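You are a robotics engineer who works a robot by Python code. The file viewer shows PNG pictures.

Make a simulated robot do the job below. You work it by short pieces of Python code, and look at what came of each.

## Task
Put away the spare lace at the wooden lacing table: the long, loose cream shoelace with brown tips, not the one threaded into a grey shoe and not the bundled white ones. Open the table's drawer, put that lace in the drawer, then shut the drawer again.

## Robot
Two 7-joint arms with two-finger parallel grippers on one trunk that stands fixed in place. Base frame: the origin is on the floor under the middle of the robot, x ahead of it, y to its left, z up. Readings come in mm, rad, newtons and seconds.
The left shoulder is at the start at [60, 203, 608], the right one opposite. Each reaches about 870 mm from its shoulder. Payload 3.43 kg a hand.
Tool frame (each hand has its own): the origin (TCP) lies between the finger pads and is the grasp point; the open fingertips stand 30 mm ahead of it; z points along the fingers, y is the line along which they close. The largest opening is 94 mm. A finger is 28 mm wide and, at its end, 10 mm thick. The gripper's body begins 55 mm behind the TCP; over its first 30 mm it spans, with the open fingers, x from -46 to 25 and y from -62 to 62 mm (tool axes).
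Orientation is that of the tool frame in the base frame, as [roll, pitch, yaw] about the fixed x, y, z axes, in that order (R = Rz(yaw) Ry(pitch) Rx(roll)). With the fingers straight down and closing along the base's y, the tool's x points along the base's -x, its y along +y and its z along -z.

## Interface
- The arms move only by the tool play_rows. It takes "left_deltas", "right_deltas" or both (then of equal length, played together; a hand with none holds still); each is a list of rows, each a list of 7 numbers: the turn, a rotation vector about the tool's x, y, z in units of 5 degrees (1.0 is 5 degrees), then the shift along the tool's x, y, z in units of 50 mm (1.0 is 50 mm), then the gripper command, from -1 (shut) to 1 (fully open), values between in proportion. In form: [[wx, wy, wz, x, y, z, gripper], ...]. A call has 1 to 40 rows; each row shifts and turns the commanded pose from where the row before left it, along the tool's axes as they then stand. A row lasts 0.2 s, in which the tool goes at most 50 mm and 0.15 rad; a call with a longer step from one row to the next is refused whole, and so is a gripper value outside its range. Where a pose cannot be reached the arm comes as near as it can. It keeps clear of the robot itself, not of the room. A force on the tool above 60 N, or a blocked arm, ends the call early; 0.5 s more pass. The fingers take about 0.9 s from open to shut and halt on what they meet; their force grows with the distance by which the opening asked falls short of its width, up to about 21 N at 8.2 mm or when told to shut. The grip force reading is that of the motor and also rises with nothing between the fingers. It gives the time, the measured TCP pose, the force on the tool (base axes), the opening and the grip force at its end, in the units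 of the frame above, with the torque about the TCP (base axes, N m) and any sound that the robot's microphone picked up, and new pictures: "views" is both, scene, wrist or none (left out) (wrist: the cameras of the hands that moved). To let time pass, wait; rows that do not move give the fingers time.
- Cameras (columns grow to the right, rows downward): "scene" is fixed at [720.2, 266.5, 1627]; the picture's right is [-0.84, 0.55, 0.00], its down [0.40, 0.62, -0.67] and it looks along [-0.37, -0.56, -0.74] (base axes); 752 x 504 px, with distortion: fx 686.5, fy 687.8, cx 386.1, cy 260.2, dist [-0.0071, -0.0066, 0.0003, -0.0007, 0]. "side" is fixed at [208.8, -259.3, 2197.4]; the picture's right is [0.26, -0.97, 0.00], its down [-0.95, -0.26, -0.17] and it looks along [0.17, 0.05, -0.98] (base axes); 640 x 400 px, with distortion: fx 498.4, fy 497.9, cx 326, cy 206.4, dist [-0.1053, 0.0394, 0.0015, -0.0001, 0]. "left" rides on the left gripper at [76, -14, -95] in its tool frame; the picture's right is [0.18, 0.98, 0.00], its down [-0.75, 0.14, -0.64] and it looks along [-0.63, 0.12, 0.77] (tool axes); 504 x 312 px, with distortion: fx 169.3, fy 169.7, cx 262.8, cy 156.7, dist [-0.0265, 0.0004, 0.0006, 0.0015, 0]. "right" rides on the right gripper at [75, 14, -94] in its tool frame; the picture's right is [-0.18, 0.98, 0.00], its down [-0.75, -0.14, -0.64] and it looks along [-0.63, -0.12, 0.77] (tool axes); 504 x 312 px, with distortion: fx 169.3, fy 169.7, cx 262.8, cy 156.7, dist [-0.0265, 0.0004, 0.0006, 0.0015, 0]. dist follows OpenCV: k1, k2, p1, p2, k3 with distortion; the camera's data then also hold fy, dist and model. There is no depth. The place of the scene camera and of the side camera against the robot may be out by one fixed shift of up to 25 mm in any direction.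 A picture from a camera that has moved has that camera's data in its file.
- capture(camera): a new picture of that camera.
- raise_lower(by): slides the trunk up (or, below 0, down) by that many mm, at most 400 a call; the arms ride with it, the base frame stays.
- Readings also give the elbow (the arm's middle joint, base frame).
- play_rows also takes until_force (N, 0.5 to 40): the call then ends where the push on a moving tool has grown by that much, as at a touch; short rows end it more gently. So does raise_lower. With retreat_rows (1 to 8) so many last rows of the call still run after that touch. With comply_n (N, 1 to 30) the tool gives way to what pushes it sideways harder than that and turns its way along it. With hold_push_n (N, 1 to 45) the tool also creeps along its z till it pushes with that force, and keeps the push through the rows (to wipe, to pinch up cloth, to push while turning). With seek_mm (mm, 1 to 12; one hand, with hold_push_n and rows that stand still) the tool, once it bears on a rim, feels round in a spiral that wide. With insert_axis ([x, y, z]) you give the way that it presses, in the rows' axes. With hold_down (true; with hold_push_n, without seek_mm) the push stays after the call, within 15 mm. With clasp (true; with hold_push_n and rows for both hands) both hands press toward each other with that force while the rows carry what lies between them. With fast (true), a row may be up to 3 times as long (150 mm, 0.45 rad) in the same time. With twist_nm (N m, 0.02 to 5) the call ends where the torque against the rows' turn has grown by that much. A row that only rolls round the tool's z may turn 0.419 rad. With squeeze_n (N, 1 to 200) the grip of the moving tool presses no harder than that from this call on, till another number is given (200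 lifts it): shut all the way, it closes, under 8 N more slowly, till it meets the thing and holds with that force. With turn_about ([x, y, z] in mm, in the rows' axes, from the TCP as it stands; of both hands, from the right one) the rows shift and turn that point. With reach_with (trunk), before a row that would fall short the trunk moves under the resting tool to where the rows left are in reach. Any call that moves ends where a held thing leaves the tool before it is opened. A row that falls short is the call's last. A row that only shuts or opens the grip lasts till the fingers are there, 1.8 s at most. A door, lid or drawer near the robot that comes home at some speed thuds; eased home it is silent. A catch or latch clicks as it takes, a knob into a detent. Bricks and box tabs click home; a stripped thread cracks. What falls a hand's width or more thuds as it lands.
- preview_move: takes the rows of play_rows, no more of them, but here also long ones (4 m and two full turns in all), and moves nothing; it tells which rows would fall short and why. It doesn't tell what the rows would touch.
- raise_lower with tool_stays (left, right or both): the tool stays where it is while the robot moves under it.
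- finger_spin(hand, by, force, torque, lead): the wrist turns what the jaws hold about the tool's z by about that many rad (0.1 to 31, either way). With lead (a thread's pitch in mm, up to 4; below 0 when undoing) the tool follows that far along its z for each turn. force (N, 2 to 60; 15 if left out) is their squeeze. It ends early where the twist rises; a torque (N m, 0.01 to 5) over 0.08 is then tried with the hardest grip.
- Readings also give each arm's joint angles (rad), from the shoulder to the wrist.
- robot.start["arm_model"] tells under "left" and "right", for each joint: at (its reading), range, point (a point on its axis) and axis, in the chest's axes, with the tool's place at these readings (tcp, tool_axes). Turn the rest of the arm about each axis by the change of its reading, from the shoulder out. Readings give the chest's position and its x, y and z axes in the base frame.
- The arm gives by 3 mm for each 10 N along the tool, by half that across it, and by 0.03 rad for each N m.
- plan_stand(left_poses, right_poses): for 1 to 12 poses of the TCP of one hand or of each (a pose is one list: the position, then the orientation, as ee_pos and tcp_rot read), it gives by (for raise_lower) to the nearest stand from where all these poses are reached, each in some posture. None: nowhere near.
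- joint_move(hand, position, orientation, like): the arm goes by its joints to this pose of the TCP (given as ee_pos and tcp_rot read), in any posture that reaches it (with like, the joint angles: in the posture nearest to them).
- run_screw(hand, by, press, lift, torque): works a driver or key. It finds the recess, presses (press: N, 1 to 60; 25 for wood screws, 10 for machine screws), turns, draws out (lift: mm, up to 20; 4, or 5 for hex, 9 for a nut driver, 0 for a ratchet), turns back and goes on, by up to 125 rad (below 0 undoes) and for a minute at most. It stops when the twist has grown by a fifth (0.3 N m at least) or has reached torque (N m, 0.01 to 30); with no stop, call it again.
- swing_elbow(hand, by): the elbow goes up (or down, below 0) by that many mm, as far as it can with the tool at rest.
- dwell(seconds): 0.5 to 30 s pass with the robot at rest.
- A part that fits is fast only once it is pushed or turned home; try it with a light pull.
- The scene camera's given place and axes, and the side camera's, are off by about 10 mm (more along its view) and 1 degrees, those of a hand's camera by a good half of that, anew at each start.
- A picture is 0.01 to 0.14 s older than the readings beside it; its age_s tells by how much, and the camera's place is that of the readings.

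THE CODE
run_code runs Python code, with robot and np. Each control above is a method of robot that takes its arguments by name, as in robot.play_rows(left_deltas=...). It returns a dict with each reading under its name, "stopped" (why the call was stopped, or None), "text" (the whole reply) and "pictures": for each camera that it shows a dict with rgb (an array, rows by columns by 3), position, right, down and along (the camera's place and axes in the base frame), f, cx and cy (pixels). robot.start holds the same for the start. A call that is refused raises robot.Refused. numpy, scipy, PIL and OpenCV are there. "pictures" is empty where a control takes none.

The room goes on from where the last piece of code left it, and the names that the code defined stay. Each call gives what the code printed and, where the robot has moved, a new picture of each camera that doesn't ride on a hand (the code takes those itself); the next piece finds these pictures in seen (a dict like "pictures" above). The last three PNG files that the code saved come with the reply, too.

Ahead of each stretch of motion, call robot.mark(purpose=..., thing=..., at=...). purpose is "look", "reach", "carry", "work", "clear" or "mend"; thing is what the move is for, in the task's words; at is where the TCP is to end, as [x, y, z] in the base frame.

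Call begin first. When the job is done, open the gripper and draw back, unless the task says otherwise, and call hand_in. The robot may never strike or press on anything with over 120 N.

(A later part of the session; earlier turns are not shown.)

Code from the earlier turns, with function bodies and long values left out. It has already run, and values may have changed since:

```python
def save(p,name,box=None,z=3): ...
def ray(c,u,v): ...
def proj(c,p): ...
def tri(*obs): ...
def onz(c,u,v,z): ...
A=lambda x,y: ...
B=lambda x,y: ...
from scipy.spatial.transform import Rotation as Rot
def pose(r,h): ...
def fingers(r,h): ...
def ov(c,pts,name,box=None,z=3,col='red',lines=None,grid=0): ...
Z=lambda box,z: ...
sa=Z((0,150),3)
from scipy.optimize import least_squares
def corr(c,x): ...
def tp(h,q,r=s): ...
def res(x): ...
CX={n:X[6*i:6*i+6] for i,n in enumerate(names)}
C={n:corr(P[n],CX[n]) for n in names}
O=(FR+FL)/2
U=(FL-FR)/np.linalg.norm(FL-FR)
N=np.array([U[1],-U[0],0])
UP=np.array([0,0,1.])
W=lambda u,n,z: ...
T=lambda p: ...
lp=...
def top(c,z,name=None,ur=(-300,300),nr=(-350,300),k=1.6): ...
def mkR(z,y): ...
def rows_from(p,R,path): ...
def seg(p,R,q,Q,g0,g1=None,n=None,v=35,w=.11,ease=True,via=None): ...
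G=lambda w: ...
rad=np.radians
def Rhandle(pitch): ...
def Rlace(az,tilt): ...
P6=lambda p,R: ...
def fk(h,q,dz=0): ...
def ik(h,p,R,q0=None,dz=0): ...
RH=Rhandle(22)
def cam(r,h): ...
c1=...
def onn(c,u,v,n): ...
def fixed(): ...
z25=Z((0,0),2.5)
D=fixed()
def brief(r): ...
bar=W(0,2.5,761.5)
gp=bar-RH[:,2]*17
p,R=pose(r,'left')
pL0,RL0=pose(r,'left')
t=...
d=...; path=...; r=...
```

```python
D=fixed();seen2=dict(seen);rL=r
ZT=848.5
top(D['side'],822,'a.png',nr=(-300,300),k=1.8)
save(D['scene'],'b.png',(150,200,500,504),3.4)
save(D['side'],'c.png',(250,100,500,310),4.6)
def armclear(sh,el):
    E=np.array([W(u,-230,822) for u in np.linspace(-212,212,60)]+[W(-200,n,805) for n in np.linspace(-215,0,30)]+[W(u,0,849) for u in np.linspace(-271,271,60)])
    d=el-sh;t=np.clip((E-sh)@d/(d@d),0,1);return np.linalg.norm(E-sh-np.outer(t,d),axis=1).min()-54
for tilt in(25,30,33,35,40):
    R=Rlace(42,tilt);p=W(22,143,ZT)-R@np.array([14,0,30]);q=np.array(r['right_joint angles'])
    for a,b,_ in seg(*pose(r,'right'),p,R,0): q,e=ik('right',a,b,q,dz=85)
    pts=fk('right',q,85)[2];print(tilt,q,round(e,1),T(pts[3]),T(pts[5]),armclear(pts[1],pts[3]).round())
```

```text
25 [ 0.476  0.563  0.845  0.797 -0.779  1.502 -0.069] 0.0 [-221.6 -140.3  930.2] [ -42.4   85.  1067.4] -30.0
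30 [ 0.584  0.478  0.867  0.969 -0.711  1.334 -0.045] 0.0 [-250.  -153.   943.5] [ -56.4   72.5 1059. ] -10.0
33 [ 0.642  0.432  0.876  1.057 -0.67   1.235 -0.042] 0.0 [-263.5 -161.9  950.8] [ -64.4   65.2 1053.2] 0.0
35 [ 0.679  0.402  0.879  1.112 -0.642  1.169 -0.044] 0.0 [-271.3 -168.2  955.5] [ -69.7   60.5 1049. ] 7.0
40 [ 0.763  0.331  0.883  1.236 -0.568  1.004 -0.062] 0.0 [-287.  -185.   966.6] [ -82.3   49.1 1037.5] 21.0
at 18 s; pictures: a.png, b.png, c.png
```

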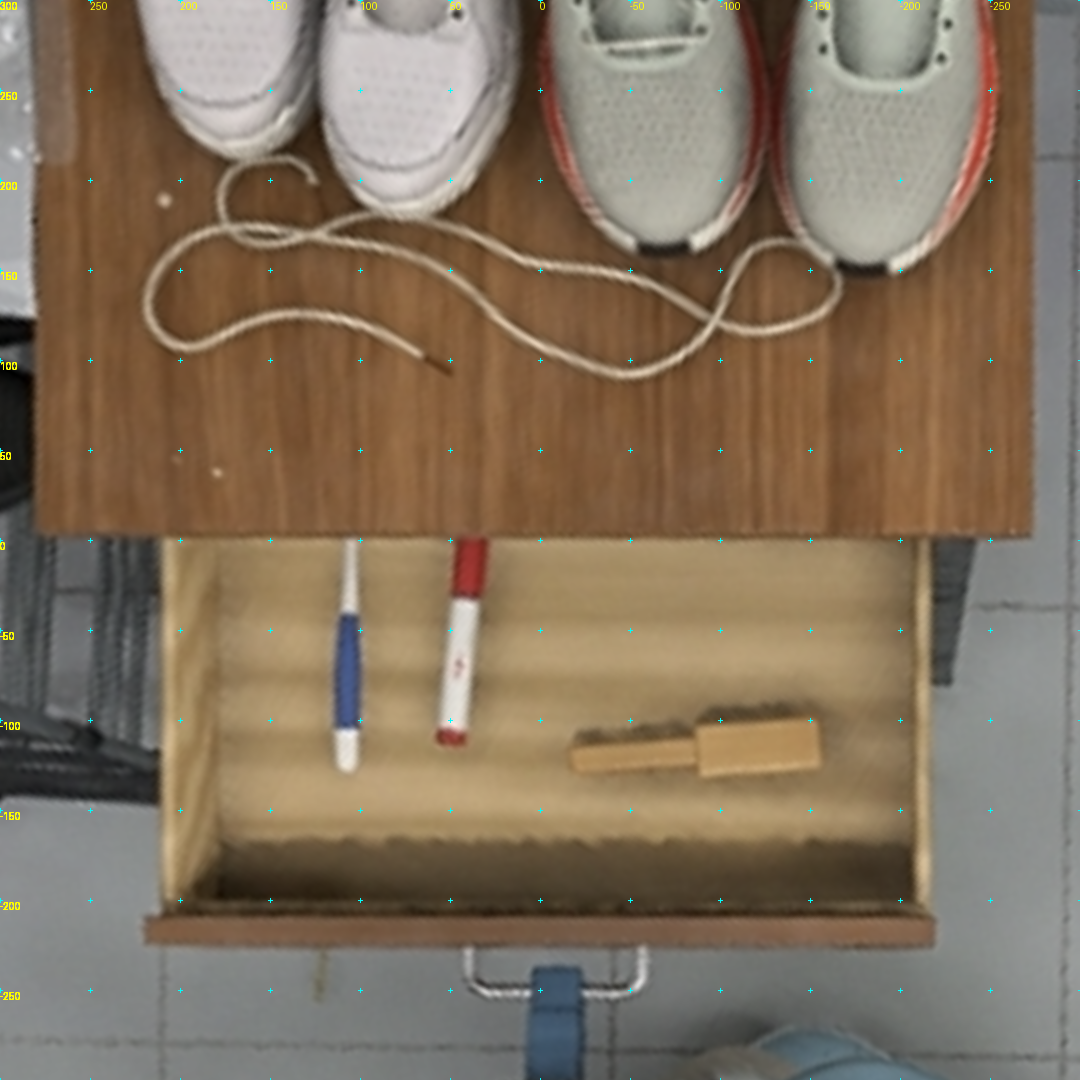

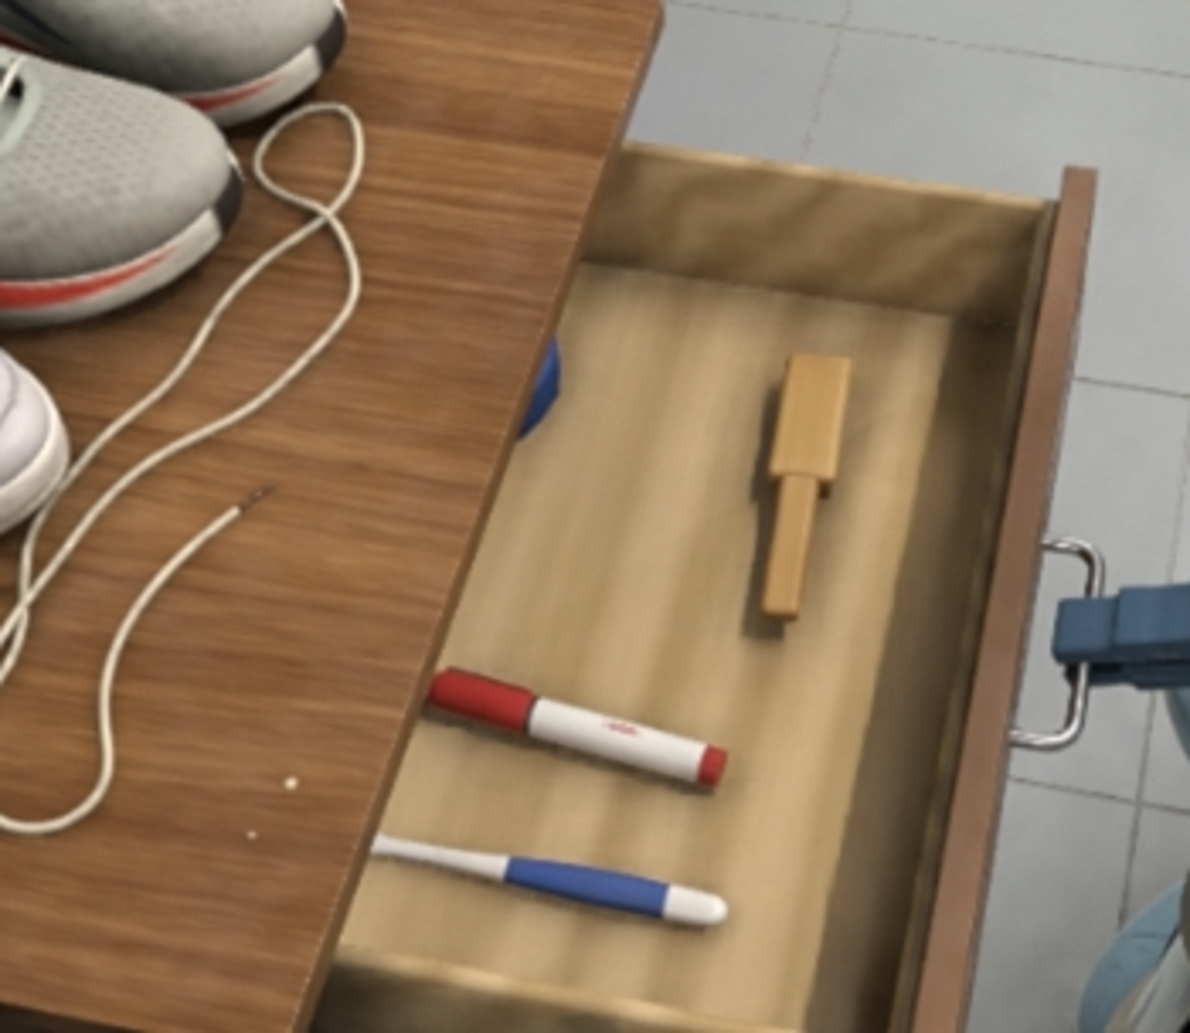

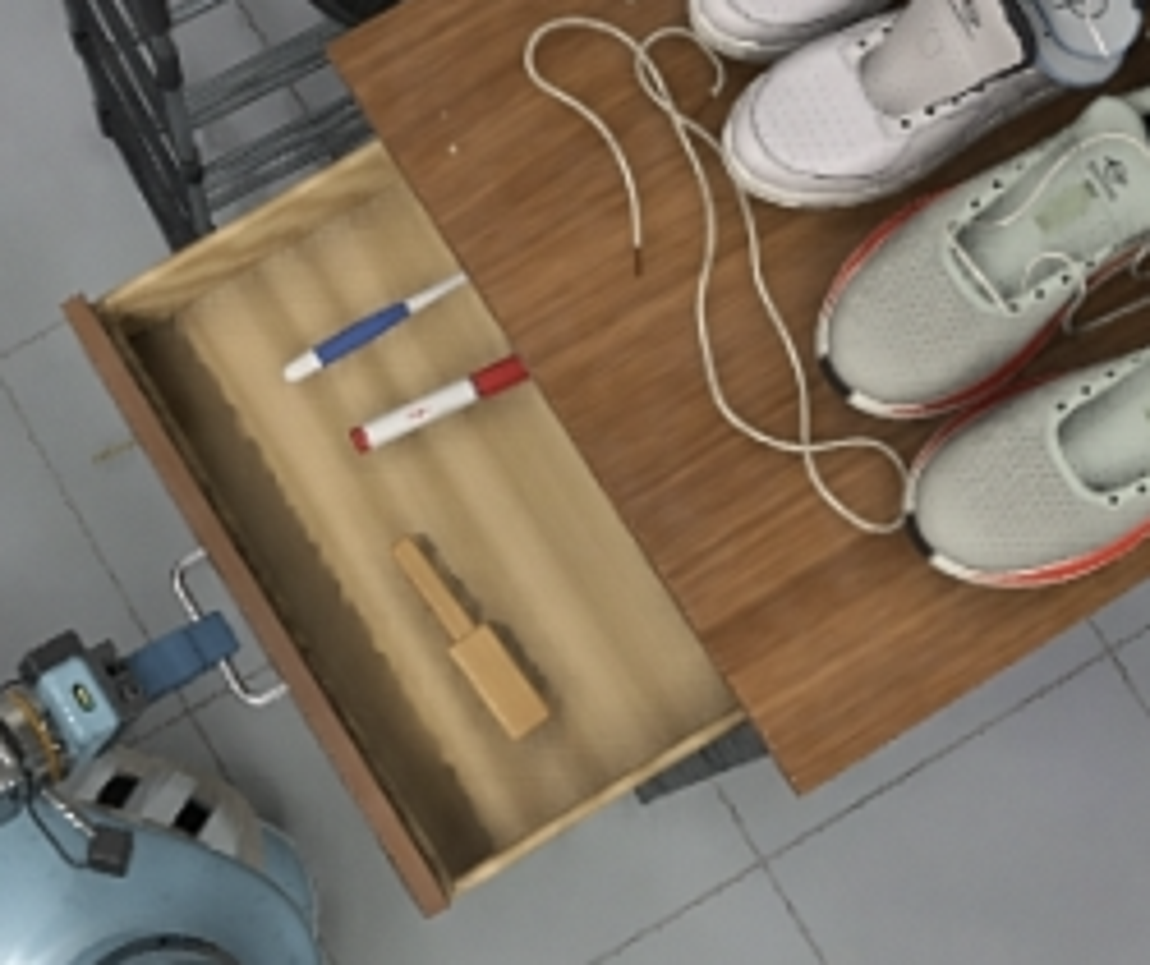

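```python
zs=Z((150,200),3.4);zd=Z((250,100),4.6)
for n,a,b in[('toe',(232,160),(850,390)),('toe2',(214,207),(826,358)),('brush',(850,358),(514,738)),('brush h',(780,612),(403,542)),('marker',(722,765),(356,440)),('front corner',(1096,171),(428,916)),('side wall',(1050,203),(455,888))]:
    p,e=tri((D['scene'],*zs(*a)),(D['side'],*zd(*b)));print(n,T(p),e)
o,d=ray(D['scene'],*zs(800,292));print('floor',T(o+d*(-199-(o-O)@U)/(d@U)))
LW=np.array([onz(C['scene'],*sa(*q),ZT+2) for q in lp]);print(T(LW[15:19]),T(LW[33:37]))
AZ=43;RG=Rlace(AZ,36);dG=U*np.cos(rad(AZ))+N*np.sin(rad(AZ))
gc=W(23,142,ZT);pg=gc-RG@np.array([14,0,30]);pre=pg-dG*30+UP*50
p,R=pose(r,'right');path=seg(p,R,pre,RG,1,G(52),v=34)
q=np.array(r['right_joint angles'])
for a,b,_ in path+seg(pre,RG,pg,RG,0,n=3):
    q,e=ik('right',a,b,q,dz=85);pts=fk('right',q,85)[2];print(T(a),T(pts[3]),armclear(pts[1],pts[3]).round())
print(robot.preview_move(right_deltas=rows_from(p,R,path))['text'])
```

```text
toe [-85.8 144.6 894.2] [np.float64(0.8), np.float64(0.8)]
toe2 [-61.9 144.6 889.5] [np.float64(0.8), np.float64(0.8)]
brush [-151.2 -117.6  738.4] [np.float64(0.4), np.float64(0.4)]
brush h [  -6.3 -112.4  732.9] [np.float64(1.1), np.float64(1.1)]
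marker [  68.8 -102.5  724.3] [np.float64(1.1), np.float64(1.1)]
front corner [-216.9 -224.   824.7] [np.float64(0.1), np.float64(0.1)]
side wall [-211.5 -202.6  803.9] [np.float64(1.5), np.float64(1.5)]
floor [-199.   -83.   724.7]
[[ 62.5 149.3 850.5]
 [ 38.  134.4 850.5]
 [ 16.4 112.7 850.5]
 [-11.2  97.5 850.5]] [[-12.8 144.4 850.5]
 [ 11.5 150.2 850.5]
 [ 37.  162.5 850.5]
 [ 65.  170.6 850.5]]
[-356.6 -124.9  941.2] [-264.3 -412.  1037. ] 118.0
[-335.9 -110.7  940.6] [-264.7 -408.2 1037.2] 117.0
[-311.2  -93.7  939.9] [-265.7 -402.6 1037.4] 115.0
[-283.2  -74.5  939.1] [-267.4 -394.7 1037.4] 113.0
[-252.8  -53.7  938.2] [-270.1 -384.2 1037.2] 109.0
[-220.8  -31.8  937.3] [-274.  -370.5 1036.3] 104.0
[-188.    -9.3  936.3] [-279.3 -353.2 1034.3] 98.0
[-155.2   13.2  935.4] [-286.8 -331.6 1030.3] 91.0
[-123.2   35.2  934.5] [-296.8 -304.6 1022.8] 81.0
[-92.8  56.  933.6] [-305.3 -273.1 1011.3] 68.0
[-64.9  75.2 932.8] [-305.6 -243.4  998.7] 55.0
[-40.1  92.2 932.1] [-299.1 -219.4  987.2] 42.0
[-19.4 106.4 931.5] [-289.7 -201.3  977.7] 30.0
[ -3.6 117.2 931. ] [-280.5 -188.7  970.4] 21.0
[  2.9 123.3 916.2] [-279.7 -183.8  966.9] 18.0
[ 11.9 131.6 895.8] [-277.9 -176.3  961.3] 13.0
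[ 18.4 137.7 881. ] [-276.  -170.4  956.7] 10.0
every row is in reach
at 18 s; pictures: scene, side
```

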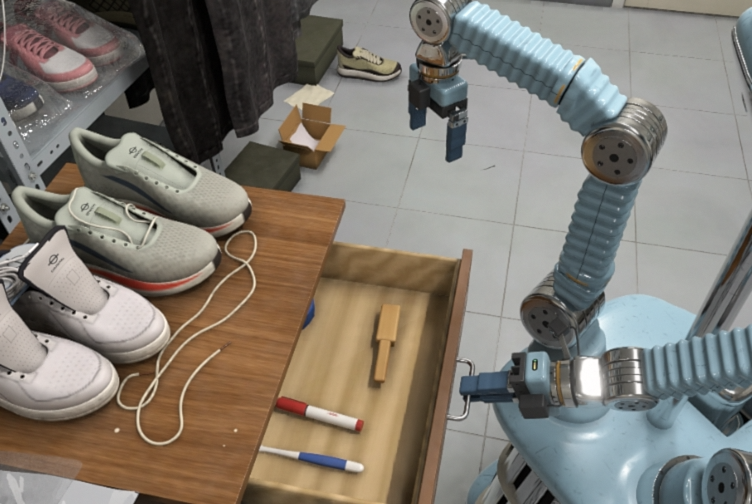

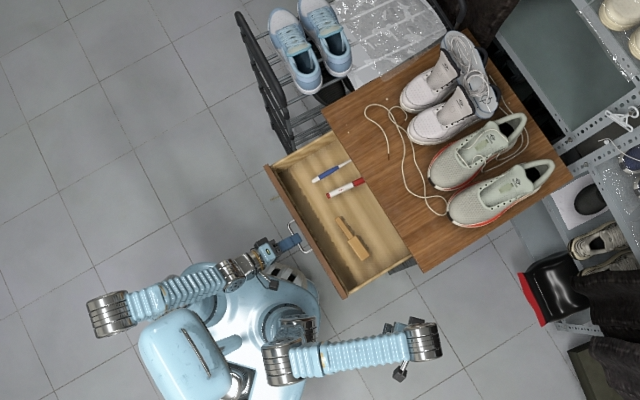

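```python
pre=pg-dG*55+UP*52
p,R=pose(r,'right');path=seg(p,R,pre,RG,1,G(54),v=32,via=(p+pre)/2+UP*25)
robot.mark(purpose='reach',thing='the long, loose cream shoelace',at=[float(a) for a in pg])
r=robot.play_rows(right_deltas=rows_from(p,R,path),views='wrist');brief(r)
pts=fk('right',r['right_joint angles'],85)[2];print(T(pts[3]),armclear(pts[1],pts[3]),T(pre))
c2=cam(r,'right');r2=r
ov(c2,np.vstack([fingers(r,'right'),gc]),'a.png',None,2.5,lines=[LW[8:40]])
```

```text
t 22.2 stopped None
left [  -1.1 -268.5  768.5] F(u,n,z) [-3.1 -3.2 -0.1] w 7.9 g 21.0 [-2.269, 0.253, -1.258, 2.539, 0.482, -0.389, 1.251] [23.8, 223.3, 1036.3]
right [-21.5  99.4 931. ] F(u,n,z) [0.3 0.1 0.3] w 54.0 g 0.2 [0.915, 0.25, 1.096, 1.182, -0.569, 1.232, -0.049] [146.8, -374.1, 980.7]
["right joints allow a turn about the tool's z of: [3.142, -3.142]"]
[-301.8 -210.3  981.2] 38.309521302818794 [-21.8 100.2 933. ]
at 22 s; pictures: scene, side, a.png
```

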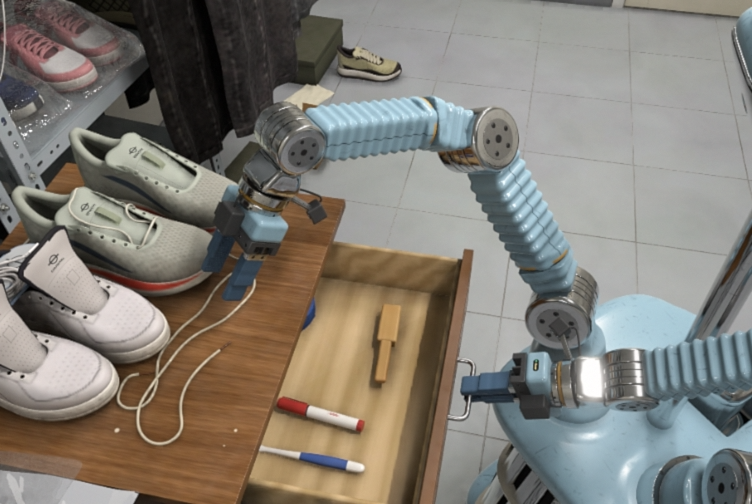

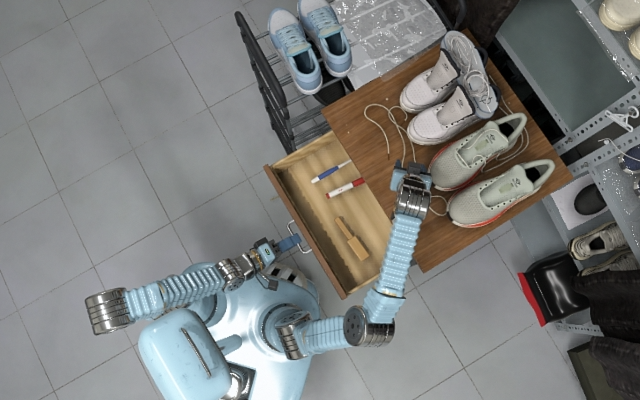

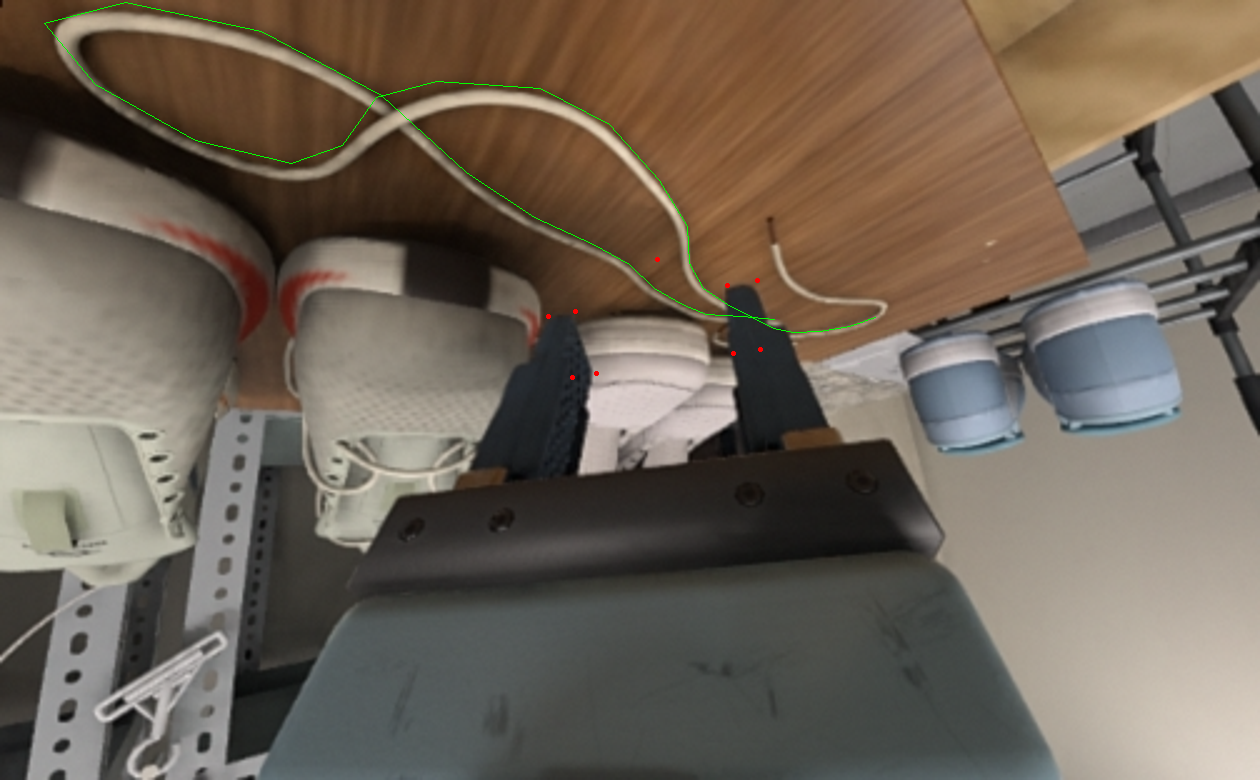

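```python
def armclear(sh,el):
    E=np.array([W(u,-229,824) for u in np.linspace(-217,217,88)]+[W(-211,n,805) for n in np.linspace(-215,0,30)]+[W(u,0,849) for u in np.linspace(-271,271,60)])
    d=el-sh;t=np.clip((E-sh)@d/(d@d),0,1);return np.linalg.norm(E-sh-np.outer(t,d),axis=1).min()-54
p,R=pose(r,'right');q0=np.array(r['right_joint angles']);p_m,R_m,pts0=fk('right',q0,85)
for up in(0,8,14,20,26):
    def e(q):
        a,b,pts=fk('right',q,85);return np.r_[a-p_m,300*Rot.from_matrix(R_m.T@b).as_rotvec(),.3*(pts[3][2]-pts0[3][2]-up),.3*(q-q0)]
    q=least_squares(e,q0).x;e0=T(fk('right',q,85)[2][3])
    for a,b,_ in seg(p,R,pg,RG,0,n=5):q,er=ik('right',a,b,q,dz=85)
    pts=fk('right',q,85)[2];print(up,e0,T(pts[3]),armclear(pts[1],pts[3]).round(),q)
for q in[(590,247),(630,270),(655,293),(700,315),(655,185),(682,230),(686,265),(700,293),(398,117),(776,245)]:print(T(onz(c2,*z25(*q),ZT+2)),T(onz(c2,*z25(*q),ZT+4)))
D=fixed()
ov(D['scene'],fingers(r,'right'),'a.png',(140,150,340,400),5)
save(D['scene'],'b.png',(400,90,640,360),4)
```

```text
0 [-301.8 -210.3  981.2] [-280.  -164.2  950.8] 5.0 [ 0.759  0.42   1.015  1.146 -0.729  1.162  0.023]
8 [-293.6 -221.   989.2] [-272.5 -175.3  961.2] 7.0 [ 0.666  0.373  0.831  1.146 -0.611  1.122 -0.032]
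14 [-285.9 -229.4  995.2] [-263.3 -186.2  970.5] 10.0 [ 0.535  0.333  0.611  1.146 -0.488  1.089 -0.094]
20 [-276.2 -238.5 1001.1] [-249.1 -199.8  980.8] 15.0 [ 0.307  0.3    0.265  1.146 -0.322  1.055 -0.183]
26 [-263.6 -248.4 1007. ] [-228.  -215.6  990.5] 21.0 [-0.031  0.297 -0.22   1.146 -0.104  1.033 -0.303]
[-13.1 146.9 850.5] [-14.6 144.4 852.5]
[ 14.2 154.  850.5] [ 12.2 151.4 852.5]
[ 40.6 167.  850.5] [ 38.1 164.2 852.5]
[ 85.2 176.2 850.5] [ 82.  173.2 852.5]
[-11.3 100.4 850.5] [-12.9  98.7 852.5]
[ 16.  115.7 850.5] [ 14.  113.7 852.5]
[ 36.9 136.2 850.5] [ 34.5 133.9 852.5]
[ 64.3 154.5 850.5] [ 61.5 151.9 852.5]
[-94.3 118.2 850.5] [-94.4 116.2 852.5]
[ 64.5 100.4 850.5] [ 61.6  98.7 852.5]
at 22 s; pictures: a.png, b.png
```

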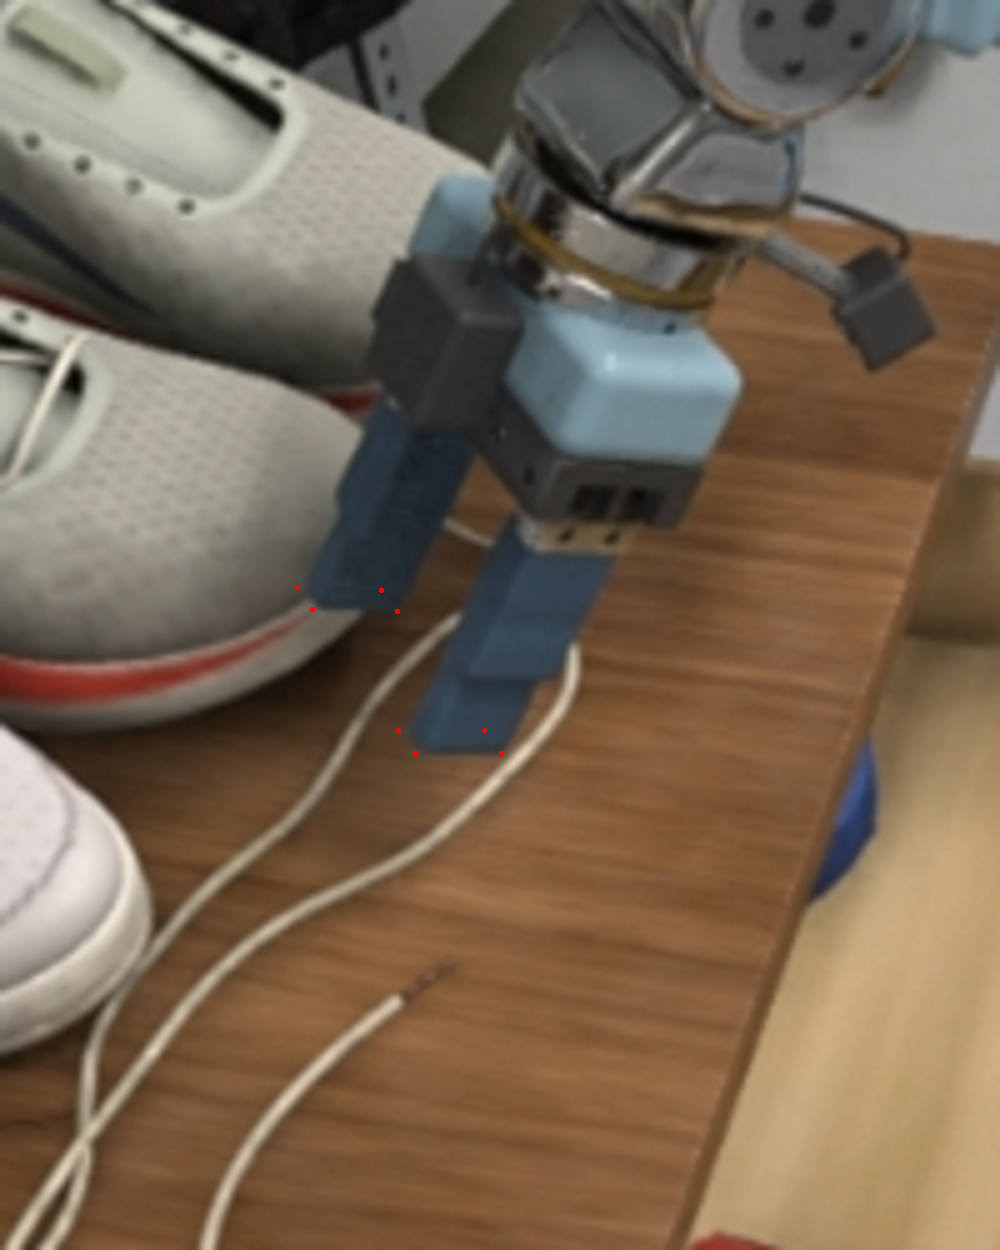

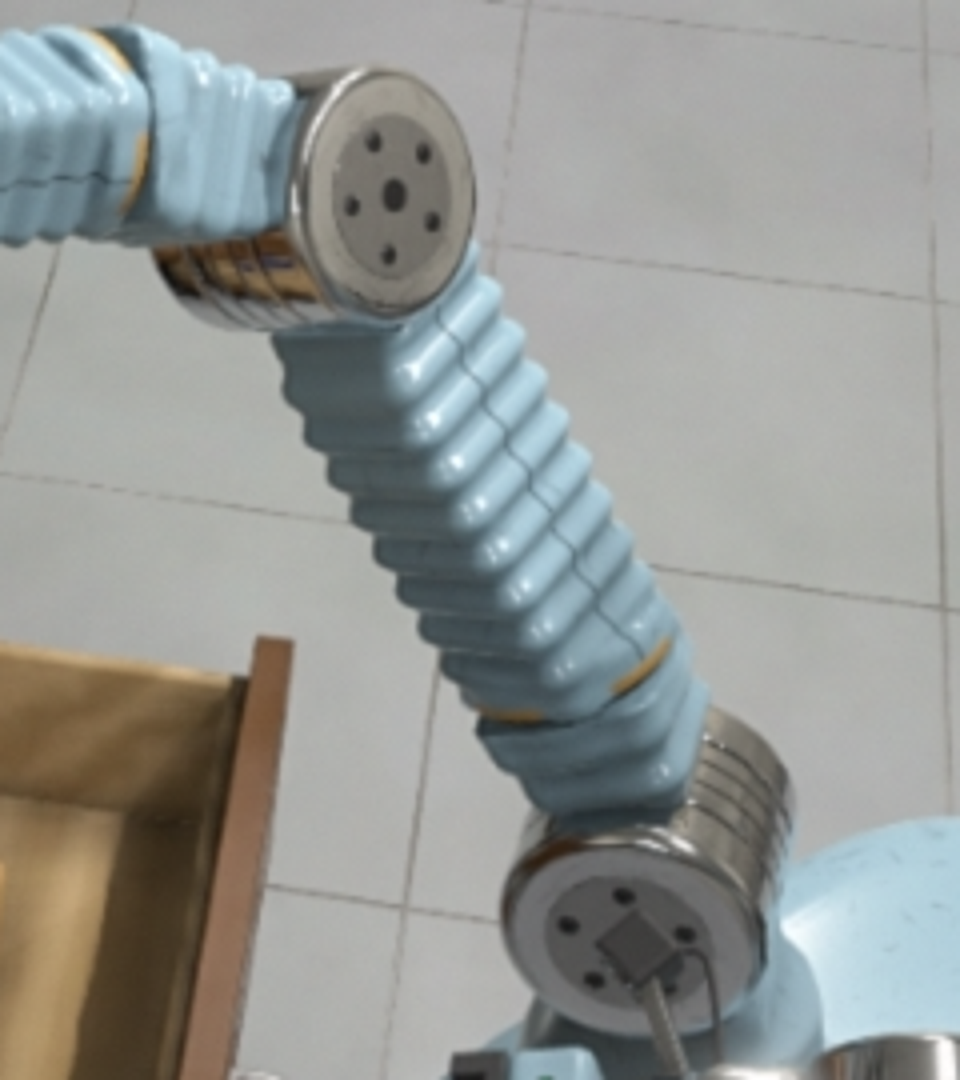

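```python
gc=W(24,143,ZT);pg=gc-RG@np.array([14,0,30])
p,R=pose(r,'right');tgt=pg+UP*11
path=seg(p,R,tgt,RG,G(54),G(52),n=6,via=tgt+UP*32-dG*10)
r=robot.play_rows(right_deltas=rows_from(p,R,path),views='wrist');brief(r);print(T(tgt))
pts=fk('right',r['right_joint angles'],85)[2];print(T(pts[3]),armclear(pts[1],pts[3]))
c3=cam(r,'right');p,R=pose(r,'right');print('y axis z',R[2,1],T(fingers(r,'right')))
Fg=fingers(r,'right');Fg2=Fg[[2,6]].copy();Fg2[:,2]=ZT+2
ov(c3,np.vstack([Fg,Fg2]),'a.png',(80,20,420,240),3.6)
```

```text
t 23.9 stopped None
left [  -1.1 -268.5  768.5] F(u,n,z) [-2.4 -2.9  0.2] w 7.9 g 21.2 [-2.269, 0.253, -1.258, 2.539, 0.482, -0.391, 1.251] [23.8, 223.3, 1036.3]
right [ 17.2 137.8 895. ] F(u,n,z) [-0.2  0.1  0.7] w 51.0 g 0.0 [0.724, 0.419, 1.005, 1.091, -0.724, 1.21, 0.01] [199.5, -380.1, 952.0]
["right joints allow a turn about the tool's z of: [3.142, -3.142]"]
[ 19.4 138.7 892. ]
[-274.9 -165.4  952.5] 2.9055931386464593
y axis z 0.00209798377432302 [[ 21.  176.2 878.9]
 [ 14.2 183.5 878.9]
 [  4.5 160.7 862.4]
 [ -2.3 168.1 862.4]
 [ 55.8 138.9 879. ]
 [ 62.6 131.6 879. ]
 [ 39.3 123.4 862.6]
 [ 46.1 116.1 862.6]]
at 24 s; pictures: scene, side, a.png
```

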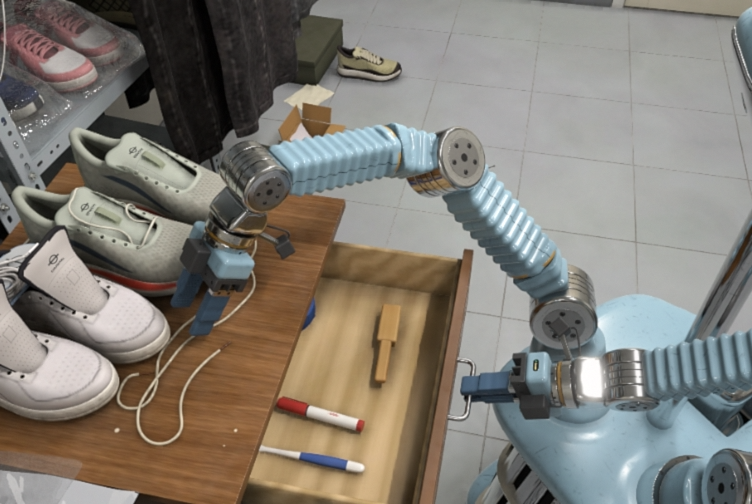

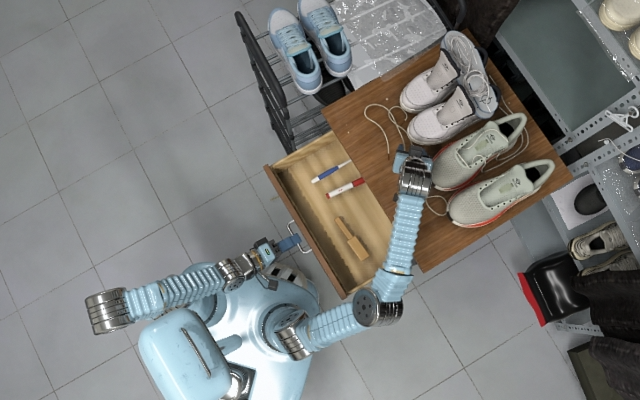

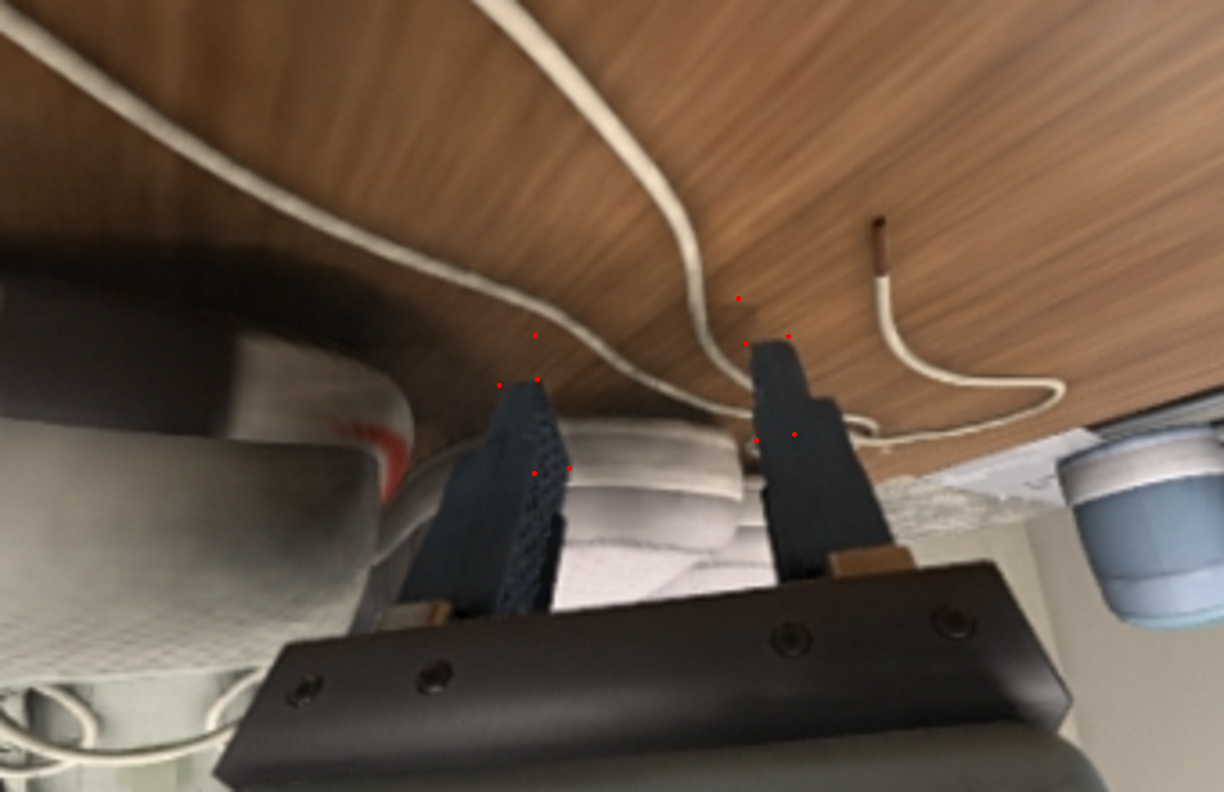

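```python
p,R=pose(r,'right');off=dG*3-RG[:,1]*1
path=[(p+off*min(1,(i+1)/3)-UP*z,R,G(52)) for i,z in enumerate([3.5,7,9,10,11,12,13,14,15,16,17,18,19,20])]
r=robot.play_rows(right_deltas=rows_from(p,R,path),until_force=2.5,views='wrist');brief(r);print(r['right_wrist_torque'])
c3=cam(r,'right');p,R=pose(r,'right');print('y axis z',R[2,1],T(fingers(r,'right'))[[2,6]])
save(c3,'a.png',(170,60,350,180),6)
```

```text
t 26.2 stopped stopped in row 9 (right hand): the force on the tool changed by as much as was asked; the commanded pose now lies on the row's line, as far along as the tool got
left [  -1.1 -268.3  768.6] F(u,n,z) [ 0.3 -1.1  0.2] w 7.9 g 20.6 [-2.272, 0.253, -1.26, 2.538, 0.483, -0.386, 1.25] [23.8, 223.3, 1036.3]
right [ 19.4 140.5 883.3] F(u,n,z) [ 0.5 -0.1  0.4] w 51.3 g 0.1 [0.738, 0.424, 0.998, 1.121, -0.723, 1.175, 0.012] [196.1, -386.7, 949.0]
["right joints allow a turn about the tool's z of: [3.142, -3.142]", "stopped in row 9 (right hand): the force on the tool changed by as much as was asked; the commanded pose now lies on the row's line, as far along as the tool got"]
[0.01, -0.04, -0.01]
y axis z 0.00209798377432302 [[  6.5 163.5 850.7]
 [ 41.5 126.  850.9]]
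at 26 s; pictures: scene, side, a.png
```

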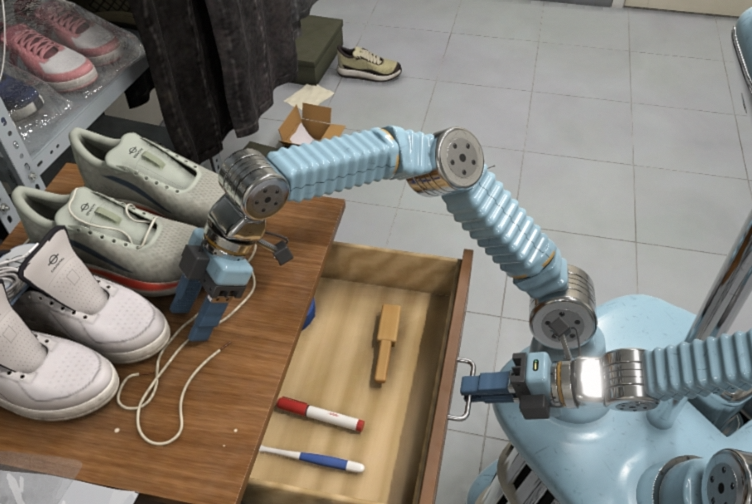

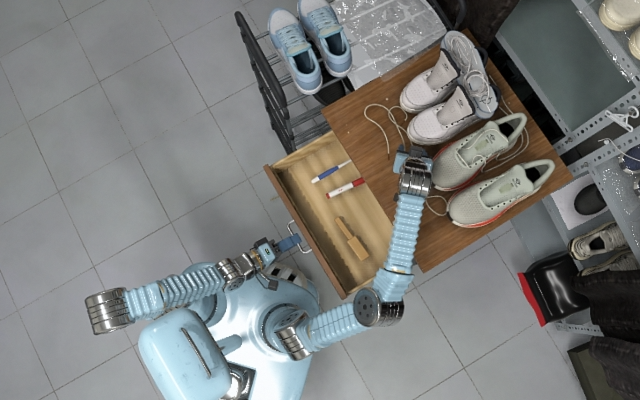

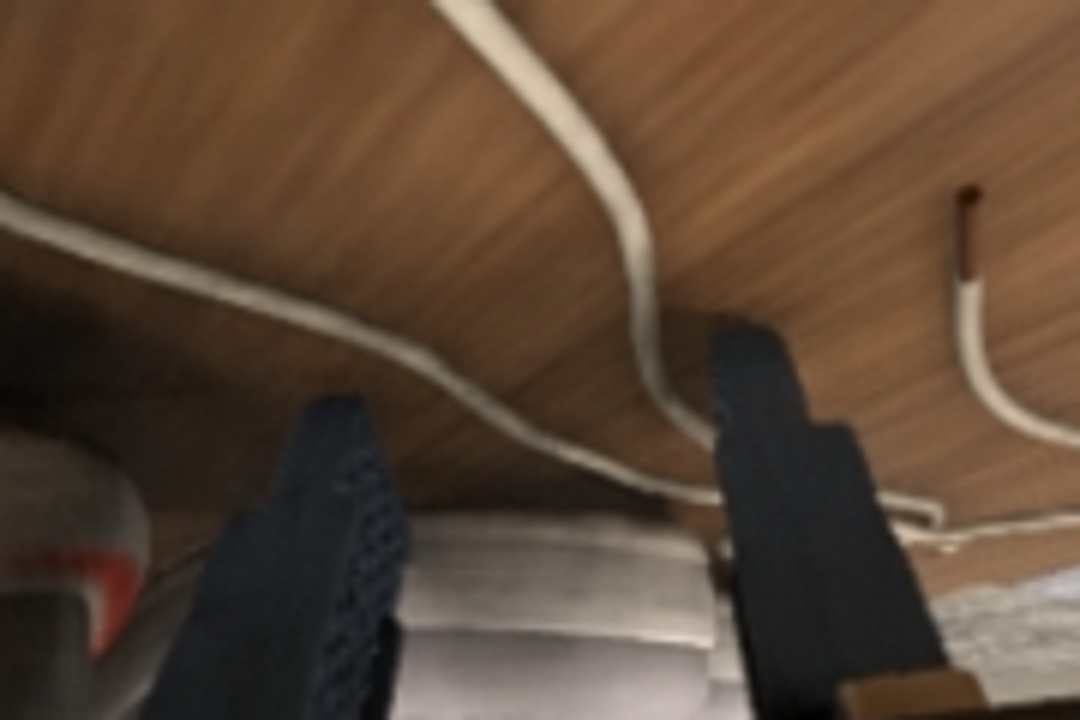

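```python
p,R=pose(r,'right');q=p-UP*.8
r=robot.play_rows(right_deltas=rows_from(p,R,[(q,R,G(46)),(q,R,G(40)),(q,R,G(36)),(q,R,G(32))]));brief(r)
if 0.7<r['right_contact_force'][2]<9:
    r=robot.play_rows(right_deltas=[[0]*6+[G(22)],[0]*6+[-1],[0]*6+[-1]],squeeze_n=12,views='wrist');brief(r)
    save(cam(r,'right'),'a.png',(170,60,350,180),6)
else:
    save(robot.capture(camera='right')['pictures']['right'],'a.png',(170,60,350,180),6)
```

```text
t 27.4 stopped None
left [  -1.1 -268.3  768.6] F(u,n,z) [ 2.  -1.1 -0.2] w 7.9 g 21.0 [-2.272, 0.253, -1.26, 2.538, 0.483, -0.386, 1.248] [23.8, 223.3, 1036.3]
right [ 19.6 142.5 881.7] F(u,n,z) [-1.3  0.8  2.4] w 32.1 g 0.5 [0.742, 0.421, 0.997, 1.126, -0.721, 1.168, 0.012] [198.1, -386.8, 949.5]
["right joints allow a turn about the tool's z of: [3.142, -3.142]"]
t 29.4 stopped None
left [  -1.1 -268.3  768.6] F(u,n,z) [ 1.5 -0.8  0.4] w 7.9 g 21.1 [-2.271, 0.255, -1.26, 2.538, 0.483, -0.384, 1.25] [23.8, 223.3, 1036.3]
right [ 19.6 141.9 881.7] F(u,n,z) [-1.6  1.7  3.6] w 3.3 g 21.4 [0.74, 0.421, 0.995, 1.126, -0.723, 1.169, 0.014] [195.6, -385.9, 951.7]
["right joints allow a turn about the tool's z of: [3.142, -3.142]"]
at 29 s; pictures: scene, side, a.png
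```

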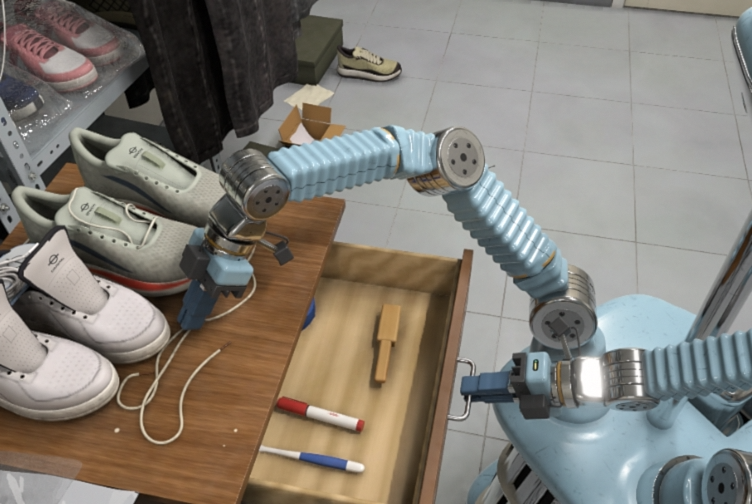

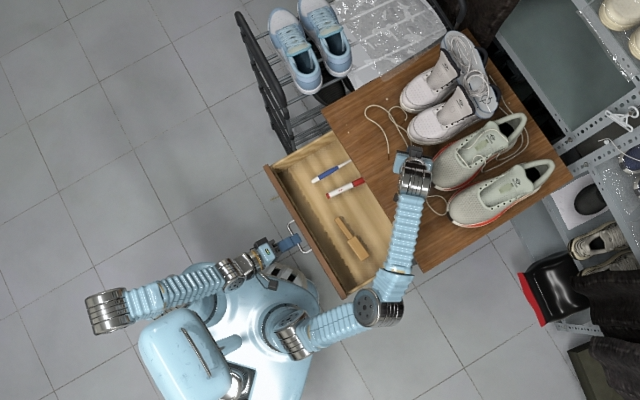

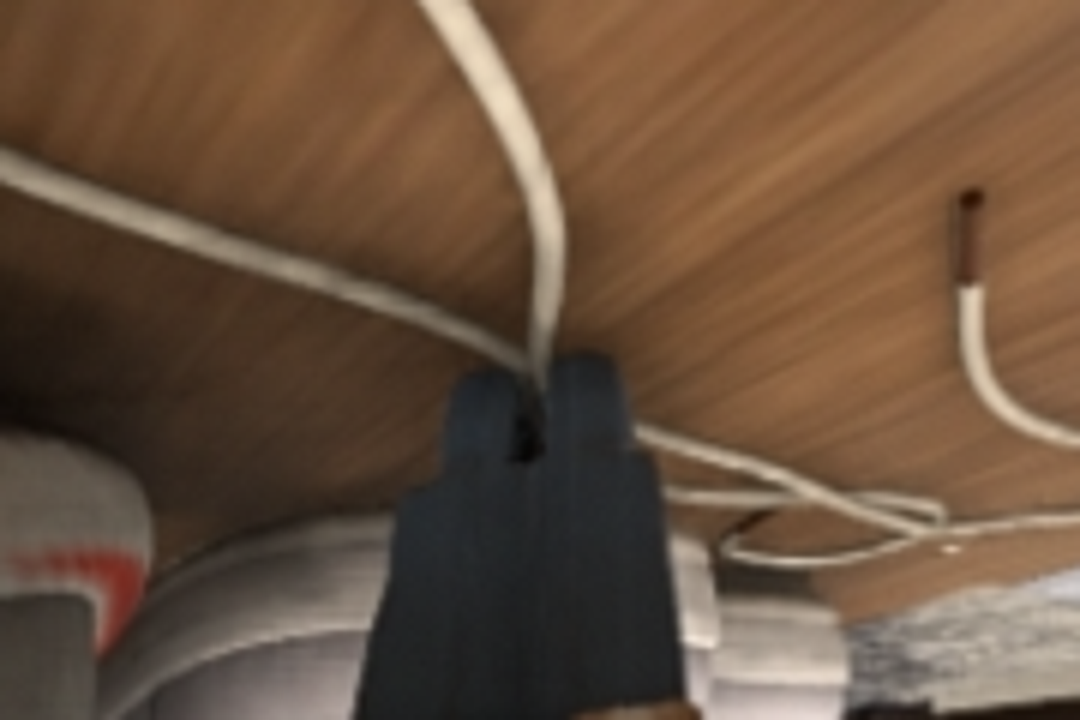

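```python
p,R=pose(r,'right')
m1=W(10,85,1010);R1=Rlace(47,45);m2=W(-10,-105,1165);R2=Rlace(52,56)
pa=seg(p,R,m1,R1,-1,n=9,via=p+UP*65-N*10);pb=seg(m1,R1,m2,R2,-1,n=14,via=W(0,10,1150))
q=np.array(r['right_joint angles'])
for a,b,_ in pa+pb:
    q,e=ik('right',a,b,q,dz=85);pts=fk('right',q,85)[2];print(round(e,1),round(q[3],2),armclear(pts[1],pts[3]).round(),end=' | ')
t=robot.preview_move(right_deltas=rows_from(p,R,pa+pb))['text'];print(t)
robot.mark(purpose='carry',thing='the long, loose cream shoelace (into the drawer)',at=[float(a) for a in W(0,-90,790)])
r=robot.play_rows(right_deltas=rows_from(p,R,pa),views='wrist');brief(r)
save(cam(r,'right'),'a.png',None,2.4)
```

```text
0.0 1.11 3.0 | 0.0 1.09 4.0 | 0.0 1.07 6.0 | 0.0 1.06 10.0 | 0.0 1.05 14.0 | 0.0 1.04 18.0 | 0.0 1.03 23.0 | 0.0 1.03 27.0 | 0.0 1.03 31.0 | 0.0 1.01 32.0 | 0.0 0.98 33.0 | 0.0 0.94 35.0 | 0.0 0.91 37.0 | 0.0 0.87 39.0 | 0.0 0.85 42.0 | 0.0 0.83 46.0 | 0.0 0.83 51.0 | 0.0 0.84 56.0 | 0.0 0.86 61.0 | 0.0 0.88 67.0 | 0.0 0.91 72.0 | 0.0 0.94 77.0 | 0.0 0.97 82.0 | every row is in reach
t 31.5 stopped None
left [  -1.1 -267.9  768.6] F(u,n,z) [0.5 1.4 0.2] w 7.9 g 21.2 [-2.271, 0.255, -1.26, 2.538, 0.483, -0.384, 1.25] [23.8, 223.3, 1036.3]
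right [   9.9   82.1 1011.6] F(u,n,z) [ 0.4  0.1 -0.1] w 4.2 g 13.1 [0.66, 0.236, 1.004, 1.026, -0.668, 1.257, 0.087] [155.2, -346.8, 991.8]
["right joints allow a turn about the tool's z of: [2.967, -3.142]"]
at 32 s; pictures: scene, side, a.png
```

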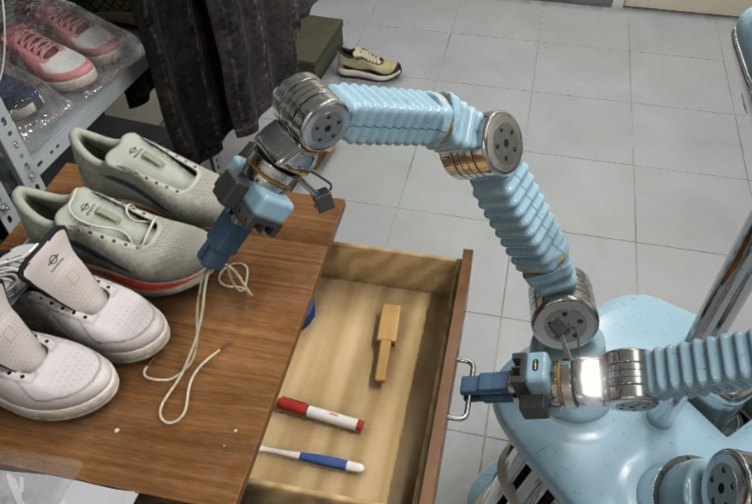

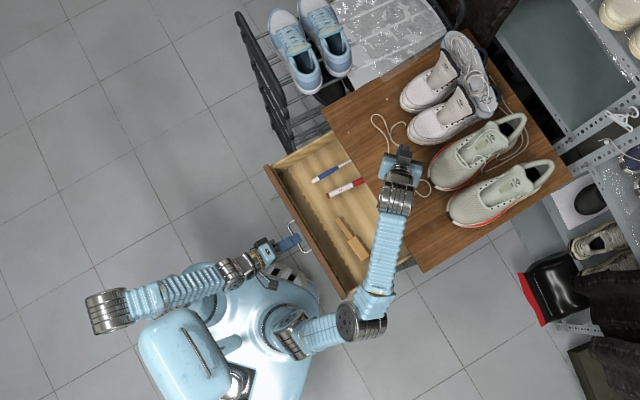

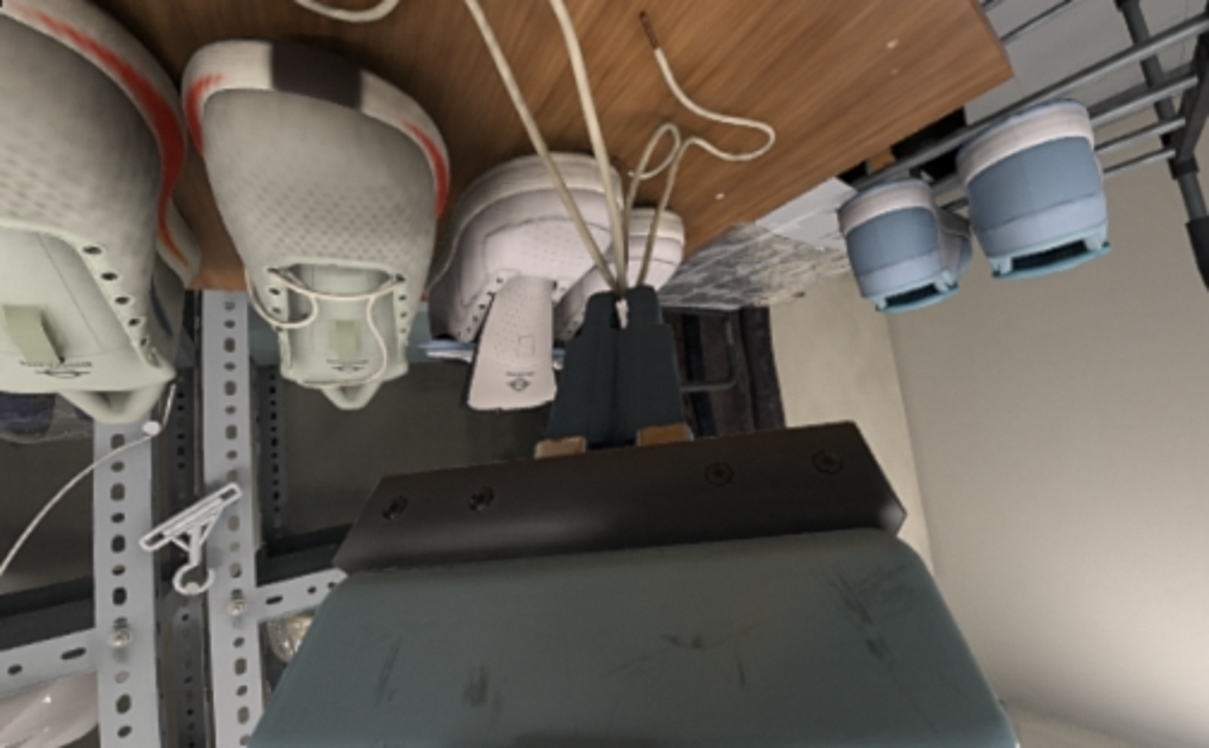

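```python
p,R=pose(r,'right')
m2=W(-20,-115,1262);R2=Rlace(56,76)
pb=seg(p,R,m2,R2,-1,n=20,via=W(0,5,1185))
q=np.array(r['right_joint angles'])
for a,b,_ in pb:
    q,e=ik('right',a,b,q,dz=85);pts=fk('right',q,85)[2];print(round(e,1),round(q[3],2),end=' | ')
t=robot.preview_move(right_deltas=rows_from(p,R,pb))['text'];print(t,q)
if 'every row' in t:
    r=robot.play_rows(right_deltas=rows_from(p,R,pb),views='wrist');brief(r)
    save(cam(r,'right'),'a.png',None,2)
```

```text
0.0 1.02 | 0.0 1.0 | 0.0 0.99 | 0.0 0.97 | 0.0 0.95 | 0.0 0.93 | 0.0 0.9 | 0.0 0.88 | 0.0 0.86 | 0.0 0.84 | 0.0 0.83 | 0.0 0.81 | 0.0 0.8 | 0.0 0.79 | 0.0 0.79 | 0.0 0.78 | 0.0 0.78 | 0.0 0.78 | 0.0 0.79 | 0.0 0.79 | every row is in reach [-0.014  0.094  1.115  0.788 -1.373  1.488  0.447]
t 36.7 stopped None
left [  -1.1 -267.9  768.6] F(u,n,z) [ 0.4  2.1 -0.1] w 7.9 g 20.7 [-2.264, 0.255, -1.255, 2.536, 0.48, -0.384, 1.251] [23.9, 223.4, 1038.2]
right [ -20.3 -112.8 1258.9] F(u,n,z) [ 0.2 -0.6 -0.2] w 3.7 g 12.1 [-0.003, 0.072, 1.077, 0.81, -1.328, 1.463, 0.456] [101.6, -290.3, 1027.5]
["right joints allow a turn about the tool's z of: [2.443, -3.316]"]
at 37 s; pictures: scene, side, a.png
```

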